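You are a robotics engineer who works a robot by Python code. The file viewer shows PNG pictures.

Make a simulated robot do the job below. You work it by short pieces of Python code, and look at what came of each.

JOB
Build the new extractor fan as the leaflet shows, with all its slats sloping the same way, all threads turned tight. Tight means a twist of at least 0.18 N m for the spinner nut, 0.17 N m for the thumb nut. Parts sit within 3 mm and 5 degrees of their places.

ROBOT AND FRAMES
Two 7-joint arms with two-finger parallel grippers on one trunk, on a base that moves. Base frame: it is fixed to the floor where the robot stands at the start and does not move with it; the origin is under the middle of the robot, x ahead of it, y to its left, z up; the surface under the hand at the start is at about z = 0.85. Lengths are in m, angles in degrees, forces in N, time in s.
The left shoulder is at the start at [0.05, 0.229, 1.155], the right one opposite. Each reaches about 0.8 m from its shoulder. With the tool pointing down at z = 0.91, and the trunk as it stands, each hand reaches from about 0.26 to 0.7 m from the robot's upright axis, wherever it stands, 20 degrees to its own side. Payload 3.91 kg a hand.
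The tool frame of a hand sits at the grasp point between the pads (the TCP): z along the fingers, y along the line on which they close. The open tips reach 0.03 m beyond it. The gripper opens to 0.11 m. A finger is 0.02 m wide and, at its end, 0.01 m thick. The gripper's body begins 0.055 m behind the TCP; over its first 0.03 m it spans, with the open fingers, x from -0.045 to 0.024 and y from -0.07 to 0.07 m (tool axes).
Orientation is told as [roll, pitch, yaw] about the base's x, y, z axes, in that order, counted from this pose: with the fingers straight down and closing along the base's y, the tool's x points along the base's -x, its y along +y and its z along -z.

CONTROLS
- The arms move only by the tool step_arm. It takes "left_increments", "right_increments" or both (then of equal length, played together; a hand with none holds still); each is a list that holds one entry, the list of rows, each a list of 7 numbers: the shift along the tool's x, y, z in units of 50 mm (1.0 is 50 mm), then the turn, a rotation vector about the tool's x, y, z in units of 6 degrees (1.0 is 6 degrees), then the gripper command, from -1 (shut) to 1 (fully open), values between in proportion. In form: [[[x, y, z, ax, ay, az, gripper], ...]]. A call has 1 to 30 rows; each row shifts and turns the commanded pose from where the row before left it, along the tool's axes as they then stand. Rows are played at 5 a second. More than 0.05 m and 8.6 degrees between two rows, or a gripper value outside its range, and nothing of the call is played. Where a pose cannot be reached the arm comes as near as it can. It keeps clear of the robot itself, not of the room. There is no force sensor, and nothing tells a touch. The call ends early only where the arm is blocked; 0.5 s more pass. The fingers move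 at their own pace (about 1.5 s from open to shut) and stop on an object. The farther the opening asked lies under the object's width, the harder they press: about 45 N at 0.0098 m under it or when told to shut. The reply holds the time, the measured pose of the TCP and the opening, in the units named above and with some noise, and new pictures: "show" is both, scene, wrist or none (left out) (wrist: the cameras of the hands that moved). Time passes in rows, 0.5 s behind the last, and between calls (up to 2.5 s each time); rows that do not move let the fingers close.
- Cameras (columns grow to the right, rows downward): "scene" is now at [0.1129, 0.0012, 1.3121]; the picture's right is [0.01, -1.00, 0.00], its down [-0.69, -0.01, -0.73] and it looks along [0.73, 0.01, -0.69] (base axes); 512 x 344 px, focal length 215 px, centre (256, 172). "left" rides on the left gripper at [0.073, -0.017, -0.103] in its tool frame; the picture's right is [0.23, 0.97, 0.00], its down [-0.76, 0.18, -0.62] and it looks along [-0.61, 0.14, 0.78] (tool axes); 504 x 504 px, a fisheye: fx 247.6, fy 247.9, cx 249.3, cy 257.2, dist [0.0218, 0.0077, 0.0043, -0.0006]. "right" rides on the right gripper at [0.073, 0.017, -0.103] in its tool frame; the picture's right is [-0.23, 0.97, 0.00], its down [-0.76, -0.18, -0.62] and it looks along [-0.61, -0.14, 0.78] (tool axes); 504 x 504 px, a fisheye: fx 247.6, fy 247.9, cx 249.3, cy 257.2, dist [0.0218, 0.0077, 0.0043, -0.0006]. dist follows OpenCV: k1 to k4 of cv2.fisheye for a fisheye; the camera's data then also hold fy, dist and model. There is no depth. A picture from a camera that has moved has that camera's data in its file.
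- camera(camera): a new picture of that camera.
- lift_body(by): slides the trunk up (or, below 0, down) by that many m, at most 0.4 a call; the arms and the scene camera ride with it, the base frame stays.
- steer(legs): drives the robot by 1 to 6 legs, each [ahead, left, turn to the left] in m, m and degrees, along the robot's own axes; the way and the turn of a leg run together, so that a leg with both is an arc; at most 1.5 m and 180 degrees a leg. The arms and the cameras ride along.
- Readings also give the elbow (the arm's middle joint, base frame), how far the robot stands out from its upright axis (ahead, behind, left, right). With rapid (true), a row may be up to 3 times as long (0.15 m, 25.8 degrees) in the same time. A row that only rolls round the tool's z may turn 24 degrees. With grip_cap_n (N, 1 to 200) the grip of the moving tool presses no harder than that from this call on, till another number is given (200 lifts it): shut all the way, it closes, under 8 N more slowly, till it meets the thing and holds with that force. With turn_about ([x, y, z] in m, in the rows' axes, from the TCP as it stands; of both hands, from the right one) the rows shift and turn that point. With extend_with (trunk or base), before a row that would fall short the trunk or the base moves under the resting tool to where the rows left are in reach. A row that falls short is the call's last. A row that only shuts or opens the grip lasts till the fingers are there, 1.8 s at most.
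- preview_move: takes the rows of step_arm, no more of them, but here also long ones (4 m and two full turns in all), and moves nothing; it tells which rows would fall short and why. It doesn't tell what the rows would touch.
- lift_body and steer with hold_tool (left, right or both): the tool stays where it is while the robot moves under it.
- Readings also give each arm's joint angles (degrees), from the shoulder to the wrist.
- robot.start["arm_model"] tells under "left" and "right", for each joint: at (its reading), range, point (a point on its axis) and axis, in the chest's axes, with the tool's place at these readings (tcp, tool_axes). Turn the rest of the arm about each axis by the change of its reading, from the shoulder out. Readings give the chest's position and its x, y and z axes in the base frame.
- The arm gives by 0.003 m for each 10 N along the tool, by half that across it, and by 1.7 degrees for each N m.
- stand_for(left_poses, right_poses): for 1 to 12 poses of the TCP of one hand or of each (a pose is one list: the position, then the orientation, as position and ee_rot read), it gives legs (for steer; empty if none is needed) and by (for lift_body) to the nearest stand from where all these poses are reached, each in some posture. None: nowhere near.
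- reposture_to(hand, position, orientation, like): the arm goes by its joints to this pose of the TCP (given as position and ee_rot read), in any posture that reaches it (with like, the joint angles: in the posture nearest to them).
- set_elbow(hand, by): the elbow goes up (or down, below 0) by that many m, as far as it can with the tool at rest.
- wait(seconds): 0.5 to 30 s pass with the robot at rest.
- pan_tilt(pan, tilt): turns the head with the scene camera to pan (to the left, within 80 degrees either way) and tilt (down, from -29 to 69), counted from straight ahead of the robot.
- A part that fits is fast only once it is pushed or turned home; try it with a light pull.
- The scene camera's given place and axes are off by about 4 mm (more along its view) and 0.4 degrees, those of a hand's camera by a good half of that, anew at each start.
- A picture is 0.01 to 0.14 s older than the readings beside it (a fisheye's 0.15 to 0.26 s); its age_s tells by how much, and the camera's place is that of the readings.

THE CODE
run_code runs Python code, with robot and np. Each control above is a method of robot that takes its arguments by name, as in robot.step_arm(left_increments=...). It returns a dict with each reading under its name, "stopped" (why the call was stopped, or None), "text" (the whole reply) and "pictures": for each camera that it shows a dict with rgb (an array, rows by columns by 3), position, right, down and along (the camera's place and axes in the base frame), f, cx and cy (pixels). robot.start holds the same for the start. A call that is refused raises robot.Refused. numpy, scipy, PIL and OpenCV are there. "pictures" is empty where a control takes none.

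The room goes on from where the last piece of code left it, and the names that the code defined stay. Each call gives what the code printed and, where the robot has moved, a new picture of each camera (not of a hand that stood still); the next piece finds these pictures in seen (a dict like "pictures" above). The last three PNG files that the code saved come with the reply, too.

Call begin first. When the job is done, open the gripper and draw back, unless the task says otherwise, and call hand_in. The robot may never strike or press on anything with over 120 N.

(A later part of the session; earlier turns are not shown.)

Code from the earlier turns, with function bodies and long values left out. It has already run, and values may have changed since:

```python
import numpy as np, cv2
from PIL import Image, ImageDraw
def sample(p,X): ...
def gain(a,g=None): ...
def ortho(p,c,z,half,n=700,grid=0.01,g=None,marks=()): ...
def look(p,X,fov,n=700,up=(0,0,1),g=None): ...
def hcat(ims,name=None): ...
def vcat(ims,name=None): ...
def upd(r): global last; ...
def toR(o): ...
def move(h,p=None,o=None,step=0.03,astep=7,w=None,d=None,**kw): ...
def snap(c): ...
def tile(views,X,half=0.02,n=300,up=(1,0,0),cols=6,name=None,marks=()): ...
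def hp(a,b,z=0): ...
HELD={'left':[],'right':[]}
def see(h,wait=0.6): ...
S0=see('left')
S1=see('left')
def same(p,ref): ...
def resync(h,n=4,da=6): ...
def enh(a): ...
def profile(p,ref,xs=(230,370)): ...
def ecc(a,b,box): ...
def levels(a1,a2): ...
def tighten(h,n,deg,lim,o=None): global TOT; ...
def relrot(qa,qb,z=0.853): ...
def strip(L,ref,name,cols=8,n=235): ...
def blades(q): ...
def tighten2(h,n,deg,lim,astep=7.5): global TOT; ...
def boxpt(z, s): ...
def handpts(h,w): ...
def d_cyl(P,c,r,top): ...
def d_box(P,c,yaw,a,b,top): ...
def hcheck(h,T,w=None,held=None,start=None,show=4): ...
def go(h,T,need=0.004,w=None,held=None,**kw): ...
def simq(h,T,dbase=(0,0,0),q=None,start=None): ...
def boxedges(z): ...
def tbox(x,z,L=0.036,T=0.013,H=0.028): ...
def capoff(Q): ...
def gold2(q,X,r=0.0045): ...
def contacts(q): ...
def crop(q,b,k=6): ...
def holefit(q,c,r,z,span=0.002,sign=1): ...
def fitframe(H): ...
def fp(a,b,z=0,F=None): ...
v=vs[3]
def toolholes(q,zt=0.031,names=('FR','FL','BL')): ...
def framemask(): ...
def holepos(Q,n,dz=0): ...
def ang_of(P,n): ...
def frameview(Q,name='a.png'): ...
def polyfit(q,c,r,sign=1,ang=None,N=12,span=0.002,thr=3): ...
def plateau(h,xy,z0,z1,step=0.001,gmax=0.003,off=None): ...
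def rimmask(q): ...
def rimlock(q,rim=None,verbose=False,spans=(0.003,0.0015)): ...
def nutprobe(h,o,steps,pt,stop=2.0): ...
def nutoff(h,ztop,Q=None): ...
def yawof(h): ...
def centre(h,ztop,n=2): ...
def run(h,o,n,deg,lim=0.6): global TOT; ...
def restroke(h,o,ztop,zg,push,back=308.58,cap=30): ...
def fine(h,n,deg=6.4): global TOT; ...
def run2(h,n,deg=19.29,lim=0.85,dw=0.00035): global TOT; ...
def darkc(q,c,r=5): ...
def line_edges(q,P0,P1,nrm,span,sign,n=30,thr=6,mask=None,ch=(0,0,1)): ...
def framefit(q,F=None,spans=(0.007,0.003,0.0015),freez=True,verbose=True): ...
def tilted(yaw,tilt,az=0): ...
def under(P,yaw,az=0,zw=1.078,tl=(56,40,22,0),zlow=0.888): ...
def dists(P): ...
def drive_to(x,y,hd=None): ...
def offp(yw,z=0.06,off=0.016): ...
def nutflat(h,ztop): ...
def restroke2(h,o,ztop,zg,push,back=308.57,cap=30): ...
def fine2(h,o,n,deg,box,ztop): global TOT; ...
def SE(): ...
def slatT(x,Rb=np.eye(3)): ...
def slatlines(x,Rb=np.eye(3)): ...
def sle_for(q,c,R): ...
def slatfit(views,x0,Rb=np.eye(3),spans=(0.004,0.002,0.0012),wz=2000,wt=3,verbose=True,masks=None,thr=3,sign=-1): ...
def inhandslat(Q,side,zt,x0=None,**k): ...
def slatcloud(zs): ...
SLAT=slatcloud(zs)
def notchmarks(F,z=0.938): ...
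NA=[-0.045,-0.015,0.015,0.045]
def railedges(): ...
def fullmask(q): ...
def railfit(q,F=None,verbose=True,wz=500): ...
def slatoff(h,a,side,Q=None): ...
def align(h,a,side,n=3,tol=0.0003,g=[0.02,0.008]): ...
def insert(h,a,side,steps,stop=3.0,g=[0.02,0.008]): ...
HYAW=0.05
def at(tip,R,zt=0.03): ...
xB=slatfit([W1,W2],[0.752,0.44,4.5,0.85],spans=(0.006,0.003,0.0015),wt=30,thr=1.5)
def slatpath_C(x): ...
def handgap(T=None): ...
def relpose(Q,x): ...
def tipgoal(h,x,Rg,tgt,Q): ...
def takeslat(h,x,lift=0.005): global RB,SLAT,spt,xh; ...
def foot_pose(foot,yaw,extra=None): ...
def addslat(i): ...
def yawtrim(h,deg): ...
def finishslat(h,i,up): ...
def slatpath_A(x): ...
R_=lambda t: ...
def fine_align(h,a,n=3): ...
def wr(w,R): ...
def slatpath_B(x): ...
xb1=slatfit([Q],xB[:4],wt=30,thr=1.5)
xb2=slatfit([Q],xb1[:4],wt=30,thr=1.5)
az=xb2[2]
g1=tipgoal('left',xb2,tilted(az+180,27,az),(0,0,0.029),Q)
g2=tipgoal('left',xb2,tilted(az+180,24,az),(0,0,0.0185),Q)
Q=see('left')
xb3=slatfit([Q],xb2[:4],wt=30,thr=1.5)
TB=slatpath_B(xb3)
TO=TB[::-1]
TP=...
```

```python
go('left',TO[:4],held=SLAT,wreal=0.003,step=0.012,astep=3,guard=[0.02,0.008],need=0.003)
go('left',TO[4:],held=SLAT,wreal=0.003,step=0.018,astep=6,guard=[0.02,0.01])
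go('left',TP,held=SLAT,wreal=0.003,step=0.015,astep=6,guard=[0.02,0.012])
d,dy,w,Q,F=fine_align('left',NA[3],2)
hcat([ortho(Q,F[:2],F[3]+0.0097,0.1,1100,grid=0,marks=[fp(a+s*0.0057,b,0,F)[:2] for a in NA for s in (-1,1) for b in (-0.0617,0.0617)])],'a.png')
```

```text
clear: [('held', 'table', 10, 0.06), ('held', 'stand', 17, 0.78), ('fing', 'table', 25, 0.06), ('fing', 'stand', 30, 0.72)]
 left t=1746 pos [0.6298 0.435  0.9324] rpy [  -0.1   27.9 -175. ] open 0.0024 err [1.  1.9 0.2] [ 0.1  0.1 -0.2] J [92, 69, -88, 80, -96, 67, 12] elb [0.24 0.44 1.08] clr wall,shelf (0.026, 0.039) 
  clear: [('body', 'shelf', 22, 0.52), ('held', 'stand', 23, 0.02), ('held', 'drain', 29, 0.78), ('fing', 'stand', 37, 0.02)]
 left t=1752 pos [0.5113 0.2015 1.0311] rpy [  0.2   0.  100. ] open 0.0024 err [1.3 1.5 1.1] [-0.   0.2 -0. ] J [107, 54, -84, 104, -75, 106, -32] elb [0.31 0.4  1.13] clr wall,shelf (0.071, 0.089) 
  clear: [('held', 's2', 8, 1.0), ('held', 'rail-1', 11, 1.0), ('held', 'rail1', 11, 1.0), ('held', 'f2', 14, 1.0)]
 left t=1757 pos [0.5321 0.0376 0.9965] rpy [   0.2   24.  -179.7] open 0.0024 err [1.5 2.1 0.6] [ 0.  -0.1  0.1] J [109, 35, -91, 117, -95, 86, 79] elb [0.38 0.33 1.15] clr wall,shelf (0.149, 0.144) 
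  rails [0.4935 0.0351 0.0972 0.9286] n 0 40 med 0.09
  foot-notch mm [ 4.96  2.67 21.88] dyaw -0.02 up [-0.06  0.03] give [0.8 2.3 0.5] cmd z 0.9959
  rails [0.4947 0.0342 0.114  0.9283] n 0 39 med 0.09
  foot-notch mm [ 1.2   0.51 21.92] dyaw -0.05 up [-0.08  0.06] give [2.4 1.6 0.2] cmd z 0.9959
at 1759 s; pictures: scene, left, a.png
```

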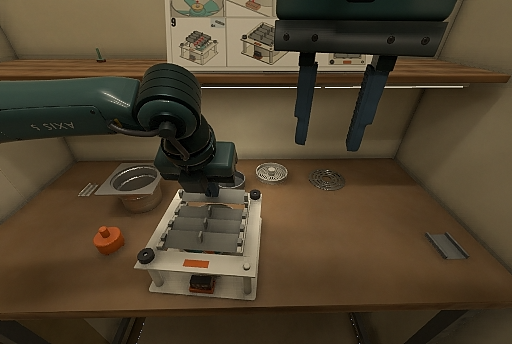

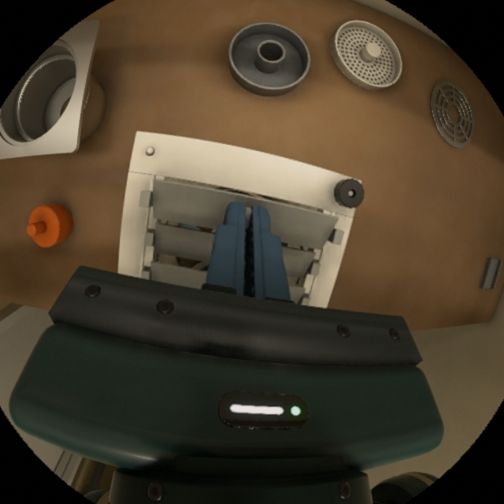

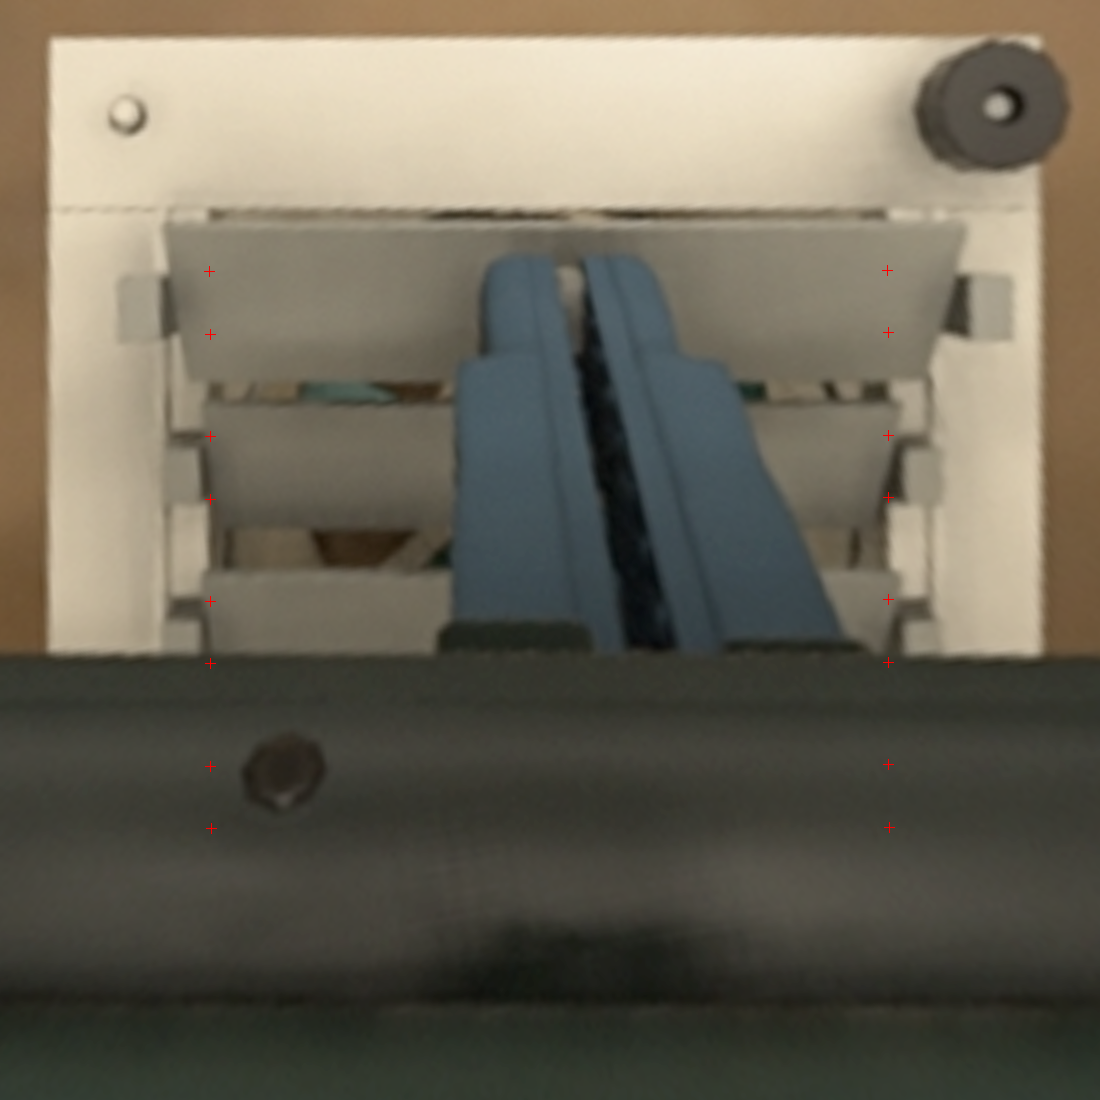

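```python
move('left',d=(0.0003,0,-0.007),step=0.004,quiet=True)
for i in range(3):
    d,dy,w,Q,F=slatoff('left',NA[3],1); e=d[:2]-[0.0003,0]
    if np.abs(e).max()<0.00035: break
    move('left',d=np.r_[-e,-0.0012],quiet=True)
if np.abs(e).max()<0.00045 and abs(dy)<0.25:
    Q,F=insert('left',NA[3],1,[-0.002]*11,stop=4.0)
tile([Q],fp(NA[3],0,0.94,F),0.085,1200,name='a.png',up=(1,0,0));
```

```text
rails [0.4946 0.0351 0.1314 0.9278] n 0 39 med 0.09
  foot-notch mm [ 0.2  -0.77 14.81] dyaw -0.04 up [-0.09  0.06] give [ 2.   1.6 -0.4] cmd z 0.9889
  rails [0.4951 0.0344 0.1537 0.928 ] n 0 40 med 0.09
  foot-notch mm [ 0.13  0.25 13.74] dyaw -0.03 up [-0.1   0.05] give [ 2.4  1.1 -0. ] cmd z 0.9877
  rails [0.4951 0.0344 0.149  0.928 ] n 0 40 med 0.10
  foot-notch mm [ 0.16  0.24 13.77] dyaw -0.03 up [-0.1   0.05] give [ 2.4  1.1 -0. ] cmd z 0.9877
  rails [0.4948 0.0353 0.1052 0.9279] n 0 40 med 0.01
  foot-notch mm [ 0.12  0.21 11.7 ] dyaw -0.03 up [-0.08  0.05] give [ 2.   2.  -0.2] cmd z 0.9857
   lag -0.1
  rails [0.494  0.0347 0.1678 0.9287] n 0 39 med 0.09
  foot-notch mm [0.24 0.22 9.55] dyaw -0.05 up [-0.1   0.04] give [1.3 1.5 0.4] cmd z 0.9837
   lag -0.2
  rails [0.4946 0.035  0.1318 0.9285] n 0 39 med 0.10
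  foot-notch mm [0.24 0.23 7.52] dyaw -0.04 up [-0.07  0.05] give [2.  1.7 0.2] cmd z 0.9817
   lag -0.3
  rails [0.4944 0.0343 0.1811 0.9285] n 0 38 med 0.09
  foot-notch mm [0.13 0.36 5.24] dyaw -0.03 up [-0.01  0.02] give [ 1.7  1.2 -0.1] cmd z 0.9797
   lag -0.5
  rails [0.4935 0.0341 0.1663 0.9277] n 0 39 med 0.09
  foot-notch mm [0.11 0.24 2.99] dyaw -0.03 up [-0.04  0.02] give [ 0.7  0.8 -1.1] cmd z 0.9777
   lag -0.8
  rails [0.4949 0.0341 0.1197 0.9283] n 0 38 med 0.02
  foot-notch mm [0.08 0.19 1.66] dyaw 0.02 up [-0.02  0.01] give [2.1 0.8 0.2] cmd z 0.9757
   lag -0.1
  rails [0.4946 0.0347 0.0655 0.9275] n 0 38 med 0.09
  foot-notch mm [ 0.11  0.16 -0.45] dyaw 0.04 up [ 0.02 -0.06] give [ 1.9  1.3 -0.7] cmd z 0.9737
   lag -0.2
  rails [0.4946 0.0347 0.0066 0.9276] n 1 38 med 0.06
  foot-notch mm [-0.21  0.34 -0.89] dyaw 0.01 up [-0.05  0.  ] give [1.5 1.4 0.9] cmd z 0.9717
   lag 1.3
  rails [0.4941 0.0346 0.0704 0.9281] n 1 38 med 0.05
  foot-notch mm [-0.21  0.36 -0.88] dyaw 0.02 up [-0.1   0.05] give [1.  1.4 3.4] cmd z 0.9697
   lag 3.3
  rails [0.4941 0.0345 0.0859 0.9281] n 1 38 med 0.04
  foot-notch mm [-0.21  0.35 -0.88] dyaw 0.01 up [-0.11  0.06] give [1.  1.4 5.4] cmd z 0.9677
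   lag 5.3
at 1773 s; pictures: scene, left, a.png
```

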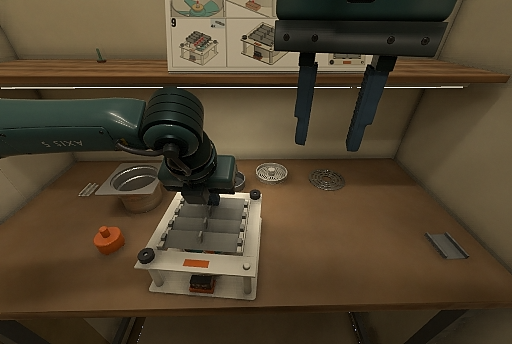

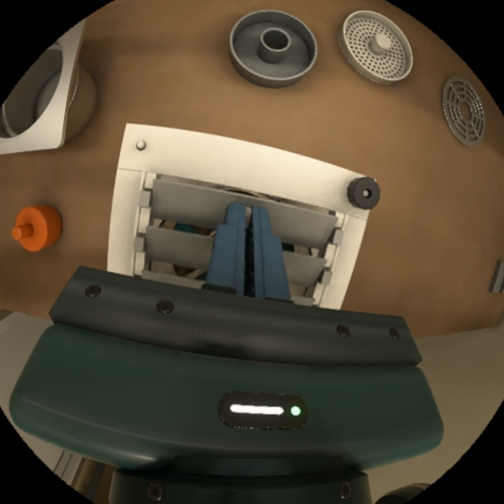

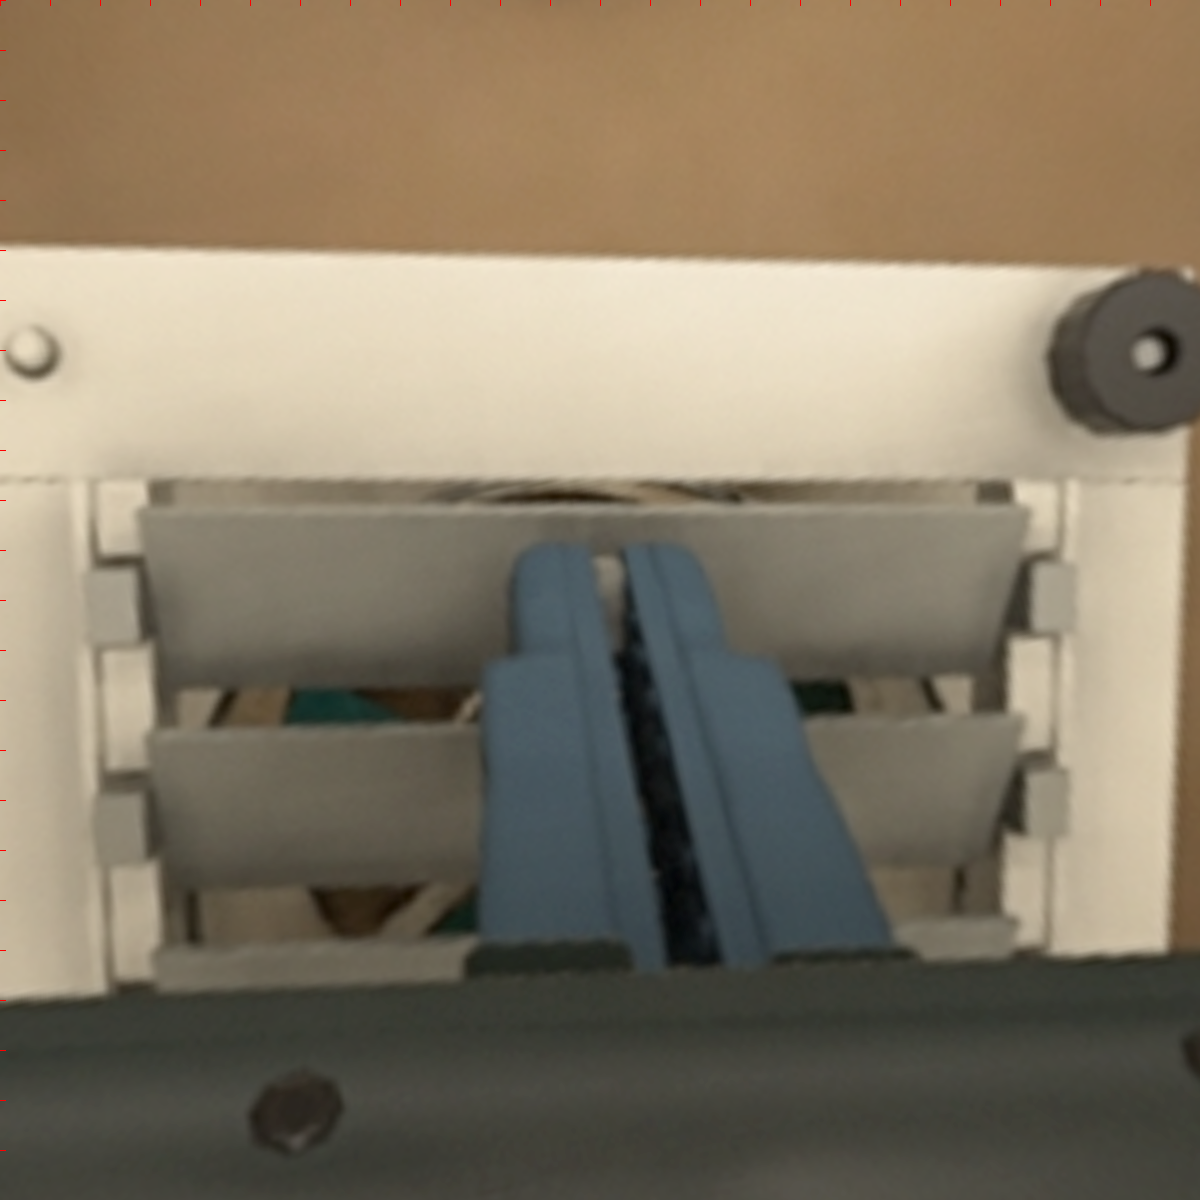

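```python
finishslat('left',3,0.0055)
go('left',[((0.50,0.07,1.03),tilted(150,12,0)),((0.49,0.15,1.06),(0,0,60))],w=0.022,guard=[0.02,0.012])
drive_to(0.0,-0.06)
go('left',[((0.40,0.22,1.08),(0,0,20))],w=0.11,guard=[0.02,0.012])
go('right',[((0.42,-0.06,1.10),(0,0,-10)),((0.545,0.015,1.02),(0,0,-8))],w=0.11,guard=[0.02,0.012])
E1=see('right'); F=railfit(E1)
ims=[ortho(E1,F[:2],0.94,0.12,1000,grid=0)]
hcat(ims,'a.png')
```

```text
rails [0.4941 0.0345 0.0827 0.9281] n 1 38 med 0.06
  foot-notch mm [-0.19  0.35 -0.88] dyaw 0.00 up [0.03 0.06] give [ 1.1  1.4 -0.1] cmd z 0.9732
  rails [0.4953 0.034  0.1544 0.929 ] n 1 38 med 0.05
  foot-notch mm [-0.24  0.41 -0.84] dyaw -0.06 up [-0.05  0.07] give [ 2.2  1.  -1.2] cmd z 0.9752
  rails [0.4956 0.0341 0.1408 0.9287] n 1 38 med 0.05
  foot-notch mm [-0.21  0.32 -0.84] dyaw -0.01 up [-0.2   0.05] give [2.5 1.  3.5] cmd z 0.9702
  clear: [('fing', 'f2', 12, 0.05), ('fing', 'f3', 14, 0.02), ('fing', 's2', 17, 0.02), ('fing', 's3', 17, 0.02)]
 left t=1783 pos [0.4918 0.1521 1.0599] rpy [ 0.   0.  59.6] open 0.0213 err [ 1.8  2.1 -0.1] [ 0.  -0.  -0.4] J [114, 48, -86, 106, -68, 106, -64] elb [0.32 0.38 1.16] clr wall,shelf (0.089, 0.125) 
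leg [-0.101  0.029  0.   ]
 left t=1785 pos [0.3872 0.1731 1.0589] rpy [ 0.1 -0.1 59.7] open 0.0213 err [0. 0. 0.] [0. 0. 0.] J [114, 48, -86, 106, -68, 106, -63] elb [0.22 0.4  1.16] clr wall,shelf (0.061, 0.215) 
 right t=1785 pos [ 0.3287 -0.1093  1.1673] rpy [  0.3   0.  -10. ] open 0.0397 err [0. 0. 0.] [0. 0. 0.] J [130, 26, -82, 99, -49, 107, -84] elb [ 0.29 -0.39  1.25] clr wall,shelf (0.105, 0.328) 
base [-0.0001, -0.0624, 4.6] chest [0.0007, -0.0631, 1.0687] [0.465, 0.295, 0.511, 0.409] {} None
  clear: [('fing', 'nutFL', 87, 0.07), ('fing', 's0', 88, 0.07), ('fing', 's1', 92, 0.07), ('fing', 'rail1', 95, 0.07)]
 left t=1787 pos [0.4004 0.2205 1.0807] rpy [ 0.   0.1 20.2] open 0.1099 err [0.4 0.5 0.7] [-0.   0.1  0.2] J [120, 52, -93, 100, -67, 107, -113] elb [0.19 0.42 1.18] clr wall,shelf (0.048, 0.208) 
  clear: [('body', 'shelf', 31, 1.0), ('fing', 's3', 42, 1.0), ('fing', 's2', 43, 1.0), ('fing', 'f3', 46, 1.0)]
 right t=1789 pos [0.5451 0.0142 1.0195] rpy [-0.1  0.  -7.9] open 0.11 err [ 0.1 -0.8 -0.5] [-0.1  0.   0.1] J [109, -6, -98, 43, -70, 97, -119] elb [ 0.35 -0.21  1.17] clr wall,shelf (0.278, 0.07) 
  rails [0.4954 0.0352 0.2798 0.9285] n 5 58 med 0.11
at 1790 s; pictures: scene, right, left, a.png
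```

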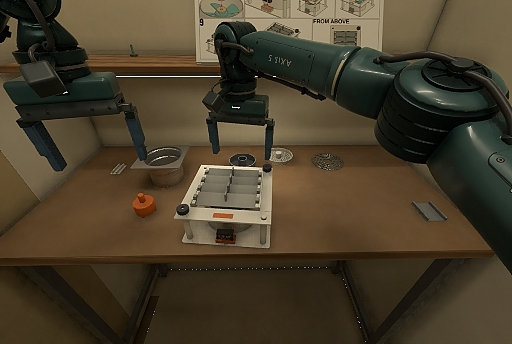

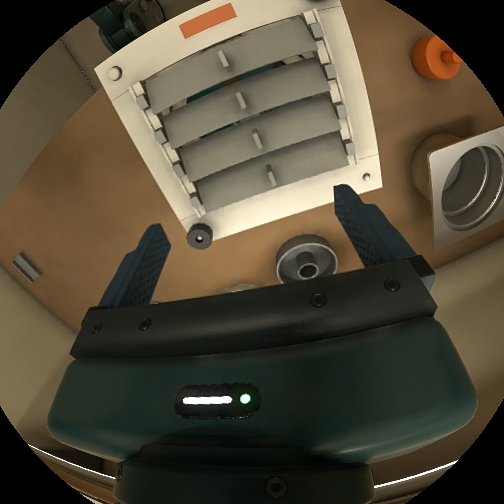

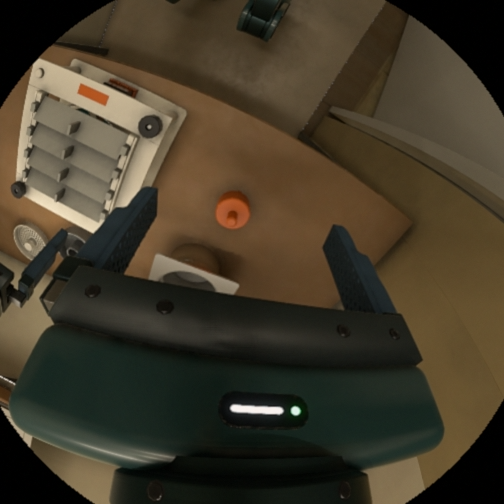

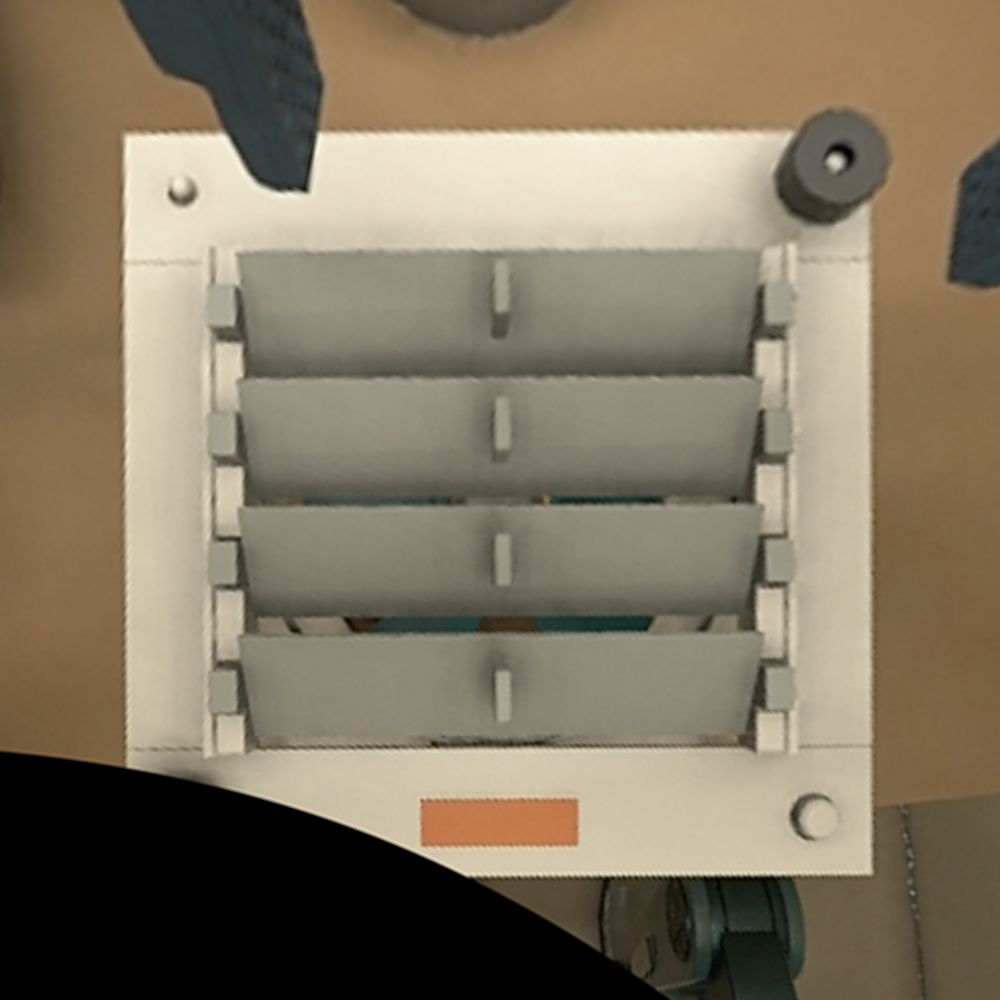

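```python
T=[((0.50,-0.12,1.03),(0,0,-90)),((0.48,-0.22,1.0),(0,0,-180)),((0.48,-0.24,0.98),(0,0,-268)),((0.49,-0.17,0.915),tilted(92,35,92))]
simq('right',T); go('right',T,w=0.11,guard=[0.02,0.012])
E2=see('right'); v=look(E2,(0.495,-0.04,0.905),52,1100); Image.fromarray(v['rgb'][200:900]).save('a.png')
S0=robot.start['pictures']['scene']; S1=snap('scene')
def orth(q,z):
    s=np.linspace(0,1,1200); t=np.linspace(0,1,600); X=np.zeros((600,1200,3)); X[...,0]=(0.9-0.6*t)[:,None]; X[...,1]=(0.6-1.2*s)[None,:]; X[...,2]=z
    return Image.fromarray(gain(sample(q,X)))
vcat([orth(S0,0.853),orth(S1,0.853)],'b.png');
```

```text
sim [ 117.   46. -126.   99.  -42.   49.  121.] minclr [0.014 0.072] miss 0.0
  clear: [('body', 'shelf', 27, 0.06), ('fing', 'table', 35, 1.0), ('fing', 'f3', 35, 0.06), ('fing', 's3', 43, 0.01)]
GUARD right [0.014 0.073] [42  0] 43 [ 116.   46. -126.   99.  -42.   49.  121.]
Traceback (most recent call last):
  File "code215", line 2, in <module>
    simq('right',T); go('right',T,w=0.11,guard=[0.02,0.012])
                     ~~^^^^^^^^^^^^^^^^^^^^^^^^^^^^^^^^^^^^^
Halt: guard
at 1790 s; pictures: none, as the robot has not moved
```

```python
T=[((0.51,-0.10,1.03),(0,0,-90)),((0.51,-0.18,1.0),(0,0,-180)),((0.52,-0.20,0.98),(0,0,-268)),((0.545,-0.16,0.905),tilted(95,27,95))]
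simq('right',T); go('right',T,w=0.11,guard=[0.02,0.012])
E2=see('right'); v=look(E2,(0.495,-0.04,0.905),60,1200); Image.fromarray(v['rgb'][200:1000]).save('a.png')
S0=robot.start['pictures']['scene']; S1=snap('scene')
def orth(q,z):
    s=np.linspace(0,1,1200); t=np.linspace(0,1,600); X=np.zeros((600,1200,3)); X[...,0]=(0.9-0.6*t)[:,None]; X[...,1]=(0.6-1.2*s)[None,:]; X[...,2]=z
    return Image.fromarray(gain(sample(q,X)))
vcat([orth(S0,0.853),orth(S1,0.853)],'b.png');
```

```text
sim [ 113.   33. -127.   82.  -41.   57.  116.] minclr [0.068 0.072] miss 0.0
  clear: [('fing', 'table', 24, 1.0), ('body', 'shelf', 24, 0.08), ('fing', 'f3', 36, 0.06), ('fing', 's3', 43, 0.01)]
 right t=1799 pos [ 0.5443 -0.1608  0.9074] rpy [  0.4 -27.   94.8] open 0.11 err [-0.7 -0.8  2.4] [-0.   0.4 -0. ] J [107, 37, -116, 82, -50, 62, 121] elb [ 0.33 -0.44  1.13] clr wall,shelf (0.054, 0.087)
at 1800 s; pictures: scene, right, a.png, b.png
```

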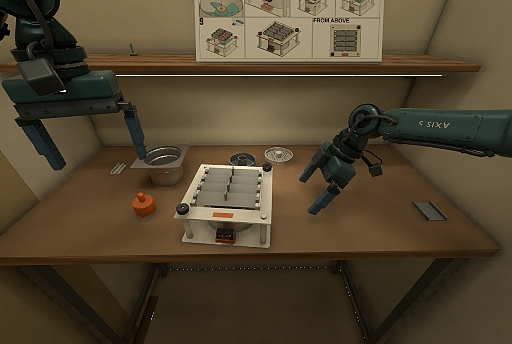

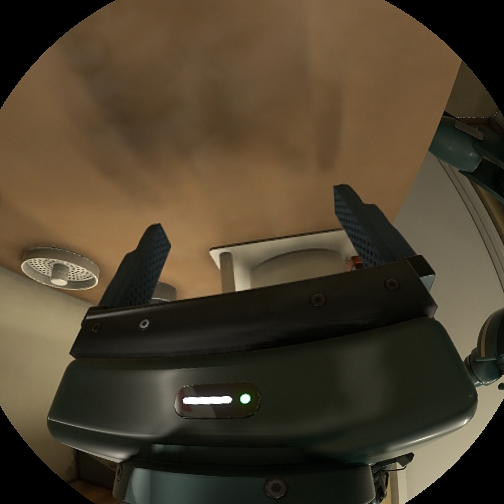

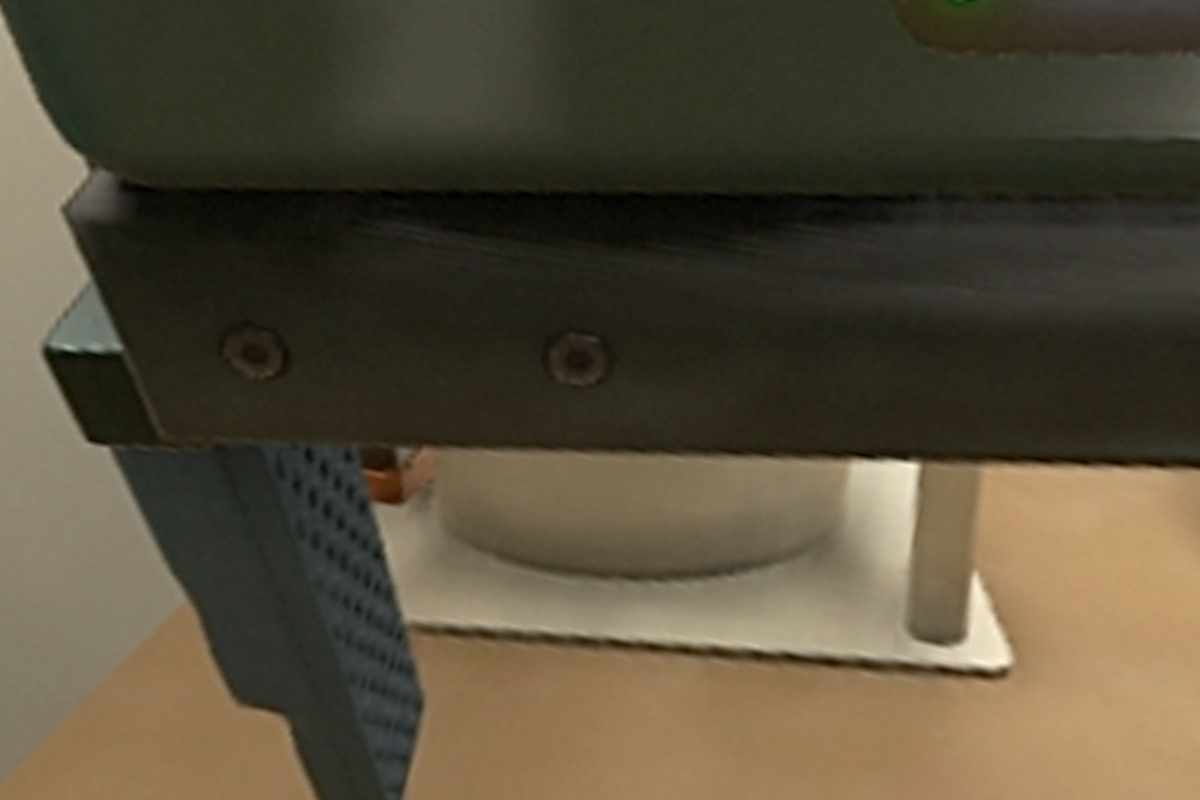

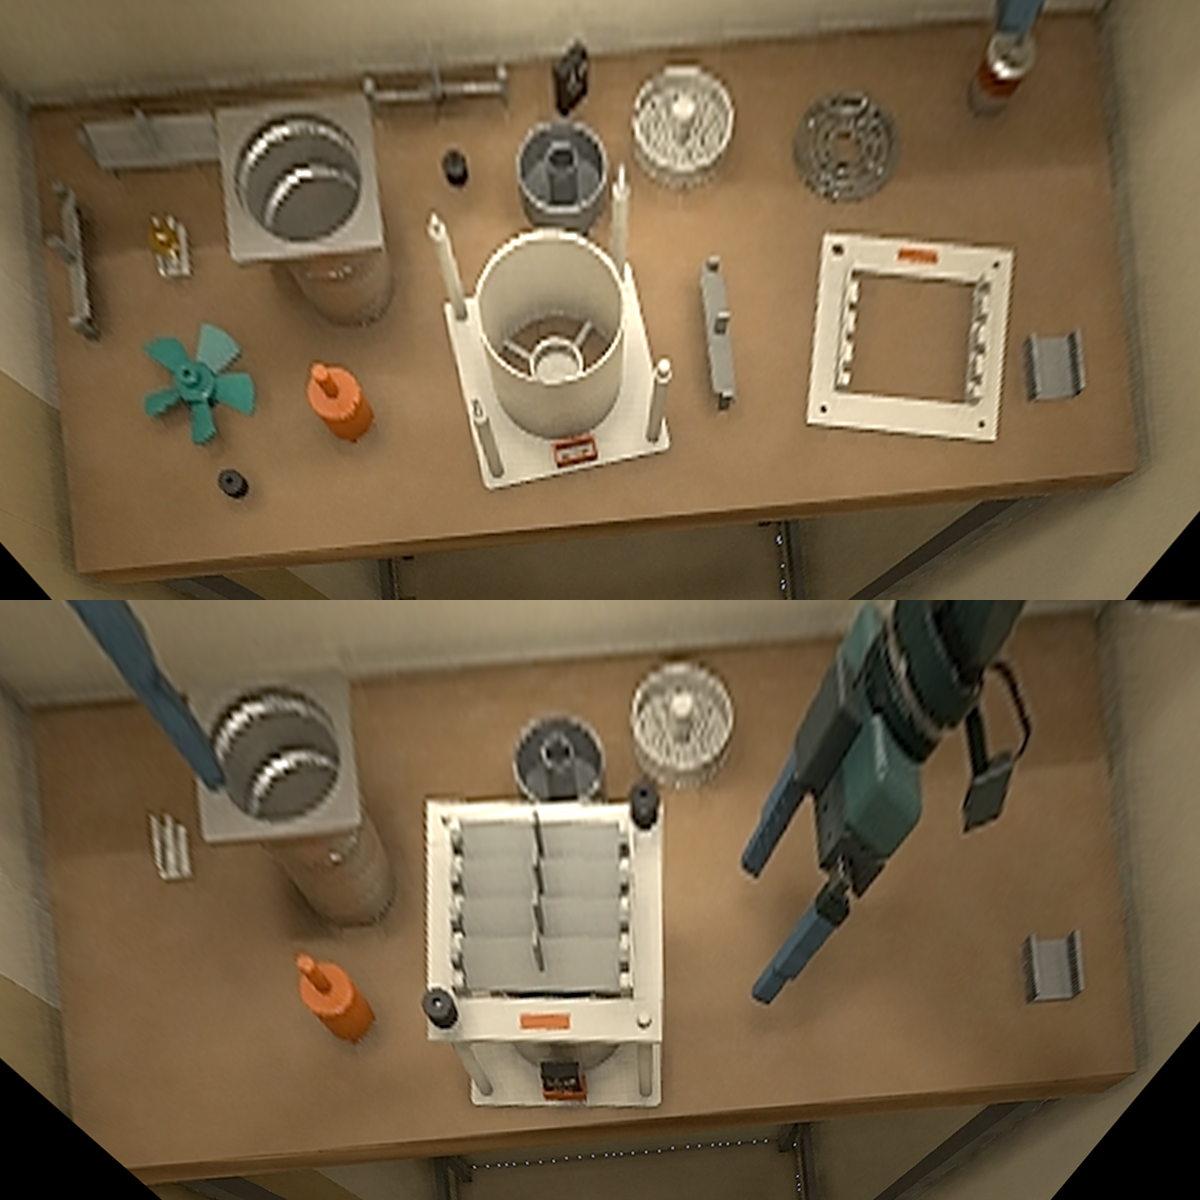

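```python
T=[((0.53,-0.135,0.93),tilted(95,48,95))]
simq('right',T); go('right',T,step=0.01,astep=4,guard=[0.02,0.012])
E2=see('right'); v=look(E2,(0.495,-0.04,0.91),62,1500); Image.fromarray(v['rgb'][450:1150]).save('a.png')
```

```text
sim [  99.   44. -106.   85.  -38.   55.  112.] minclr [0.024 0.092] miss 0.0
  clear: [('fing', 'table', 28, 0.14), ('fing', 'plate', 41, 1.0), ('fing', 'BR', 45, 1.0), ('fing', 'rail-1', 69, 1.0)]
 right t=1801 pos [ 0.5291 -0.1352  0.9311] rpy [ -0.1 -47.8  95.1] open 0.11 err [-0.9 -0.2  1.1] [-0.2 -0.1  0. ] J [99, 44, -106, 86, -38, 55, 112] elb [ 0.32 -0.47  1.1 ] clr wall,shelf (0.024, 0.108)
at 1802 s; pictures: scene, right, a.png
```

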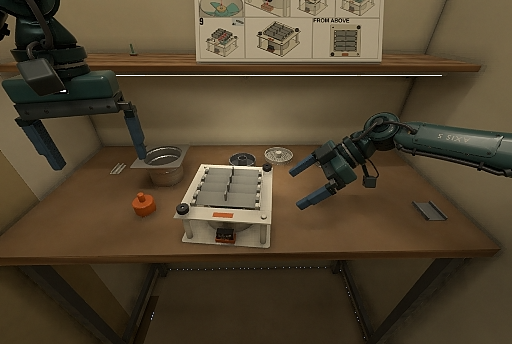

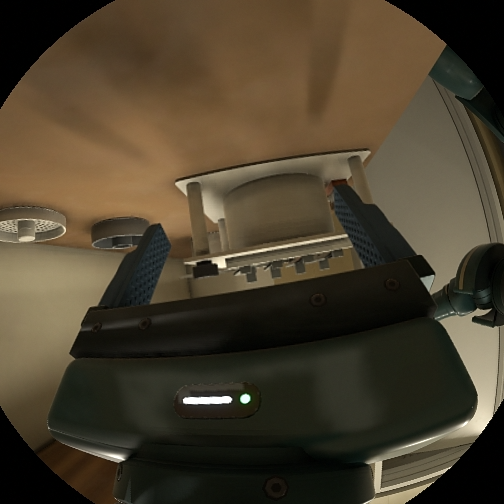

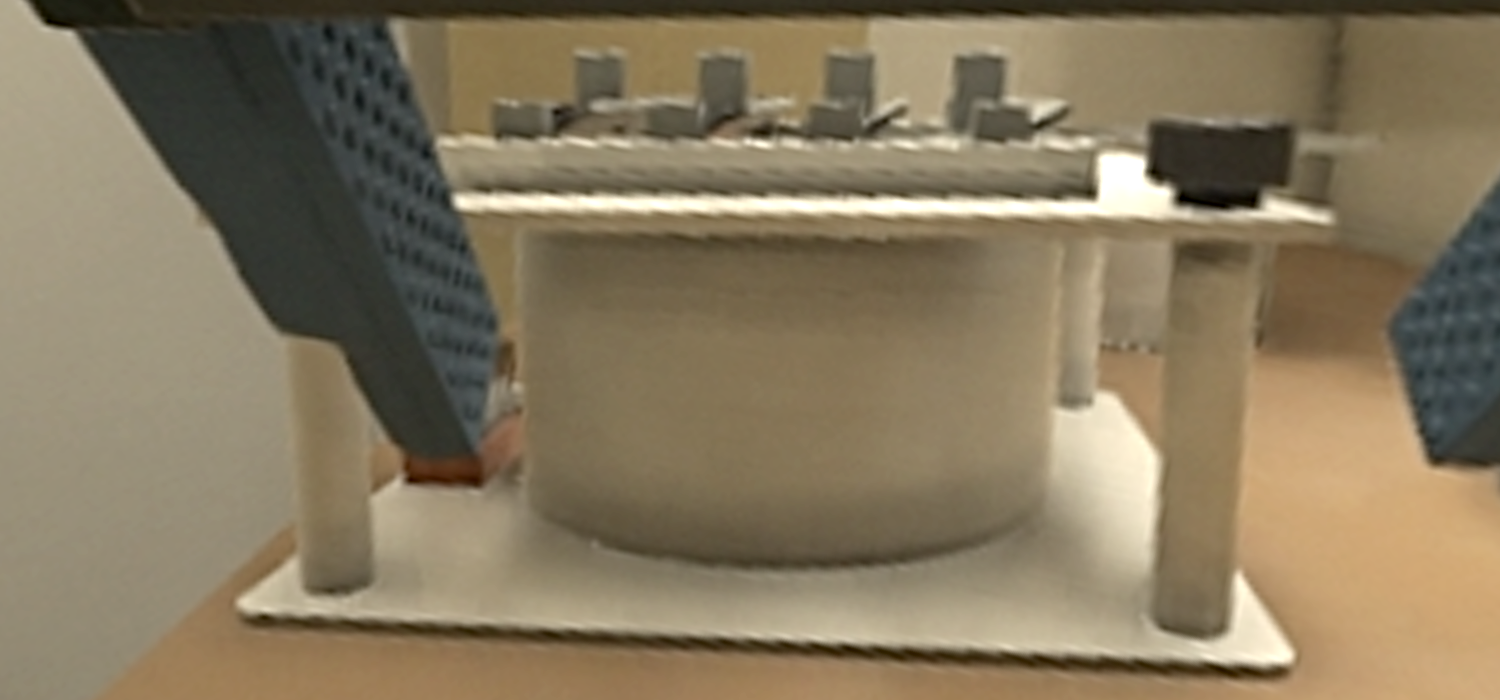

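```python
go('right',[((0.53,-0.17,0.98),tilted(95,15,95)),((0.50,-0.17,1.05),(0,0,-180)),((0.46,-0.17,1.09),(0,0,-90)),((0.42,-0.18,1.10),(0,0,-10))],guard=[0.02,0.012])
drive_to(-0.06,-0.06)
upd(robot.wait(seconds=2)); S=snap('scene')
Image.fromarray(look(S,(0.49,0.035,0.905),30,900)['rgb']).save('a.png')
```

```text
clear: [('body', 'shelf', 39, 0.38), ('fing', 'plate', 45, 0.01), ('fing', 'BR', 49, 0.01), ('fing', 'table', 56, 0.01)]
 right t=1811 pos [ 0.419  -0.1802  1.1006] rpy [ 0.  -0.2 -9.8] open 0.11 err [-1.  -0.2  0.6] [-0.  -0.2  0.2] J [122, 37, -90, 98, -62, 105, -101] elb [ 0.3  -0.44  1.2 ] clr wall,shelf (0.053, 0.231) 
leg [-0.059  0.007  0.   ]
 left t=1813 pos [0.341  0.2232 1.0816] rpy [ 0.   0.2 20.3] open 0.1099 err [0. 0. 0.] [0. 0. 0.] J [121, 52, -93, 100, -67, 108, -113] elb [0.14 0.42 1.17] clr wall,shelf (0.041, 0.264) 
 right t=1813 pos [ 0.3611 -0.1771  1.101 ] rpy [ -0.1  -0.1 -10.2] open 0.11 err [0. 0. 0.] [0. 0. 0.] J [122, 37, -90, 98, -62, 105, -101] elb [ 0.24 -0.44  1.21] clr wall,shelf (0.061, 0.284) 
base [-0.0621, -0.0589, 4.4] chest [-0.0602, -0.0606, 1.0689] [0.47, 0.295, 0.524, 0.461] {} None
at 1815 s; pictures: scene, right, left, a.png
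```

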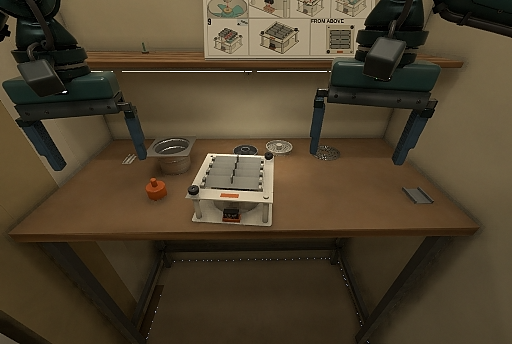

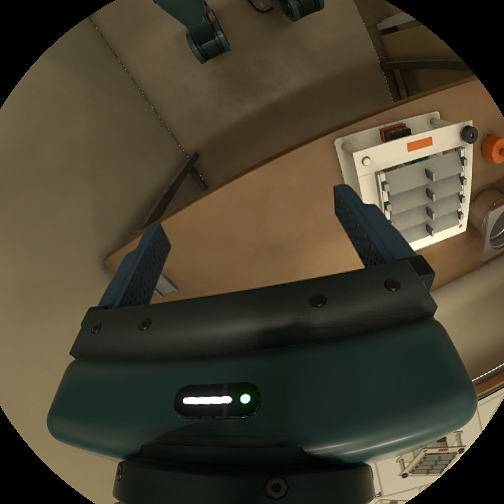

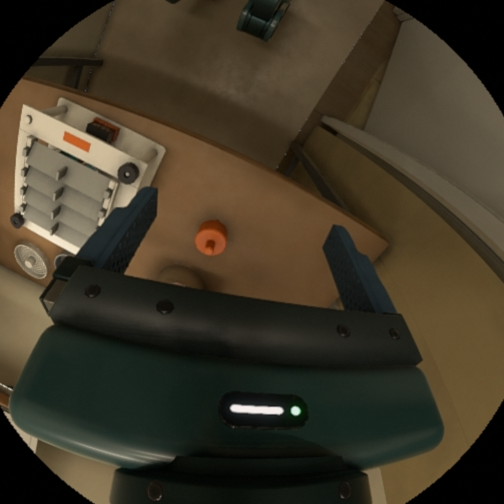

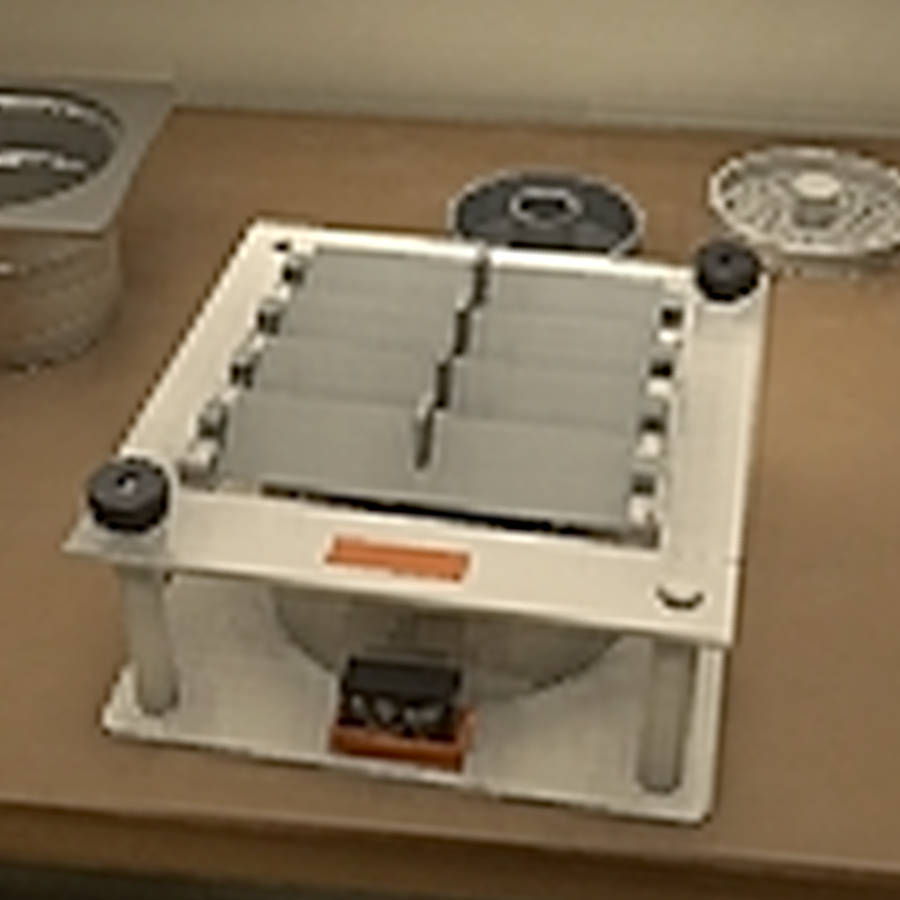

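Request:
hand_in()

```text
Handed in.
```

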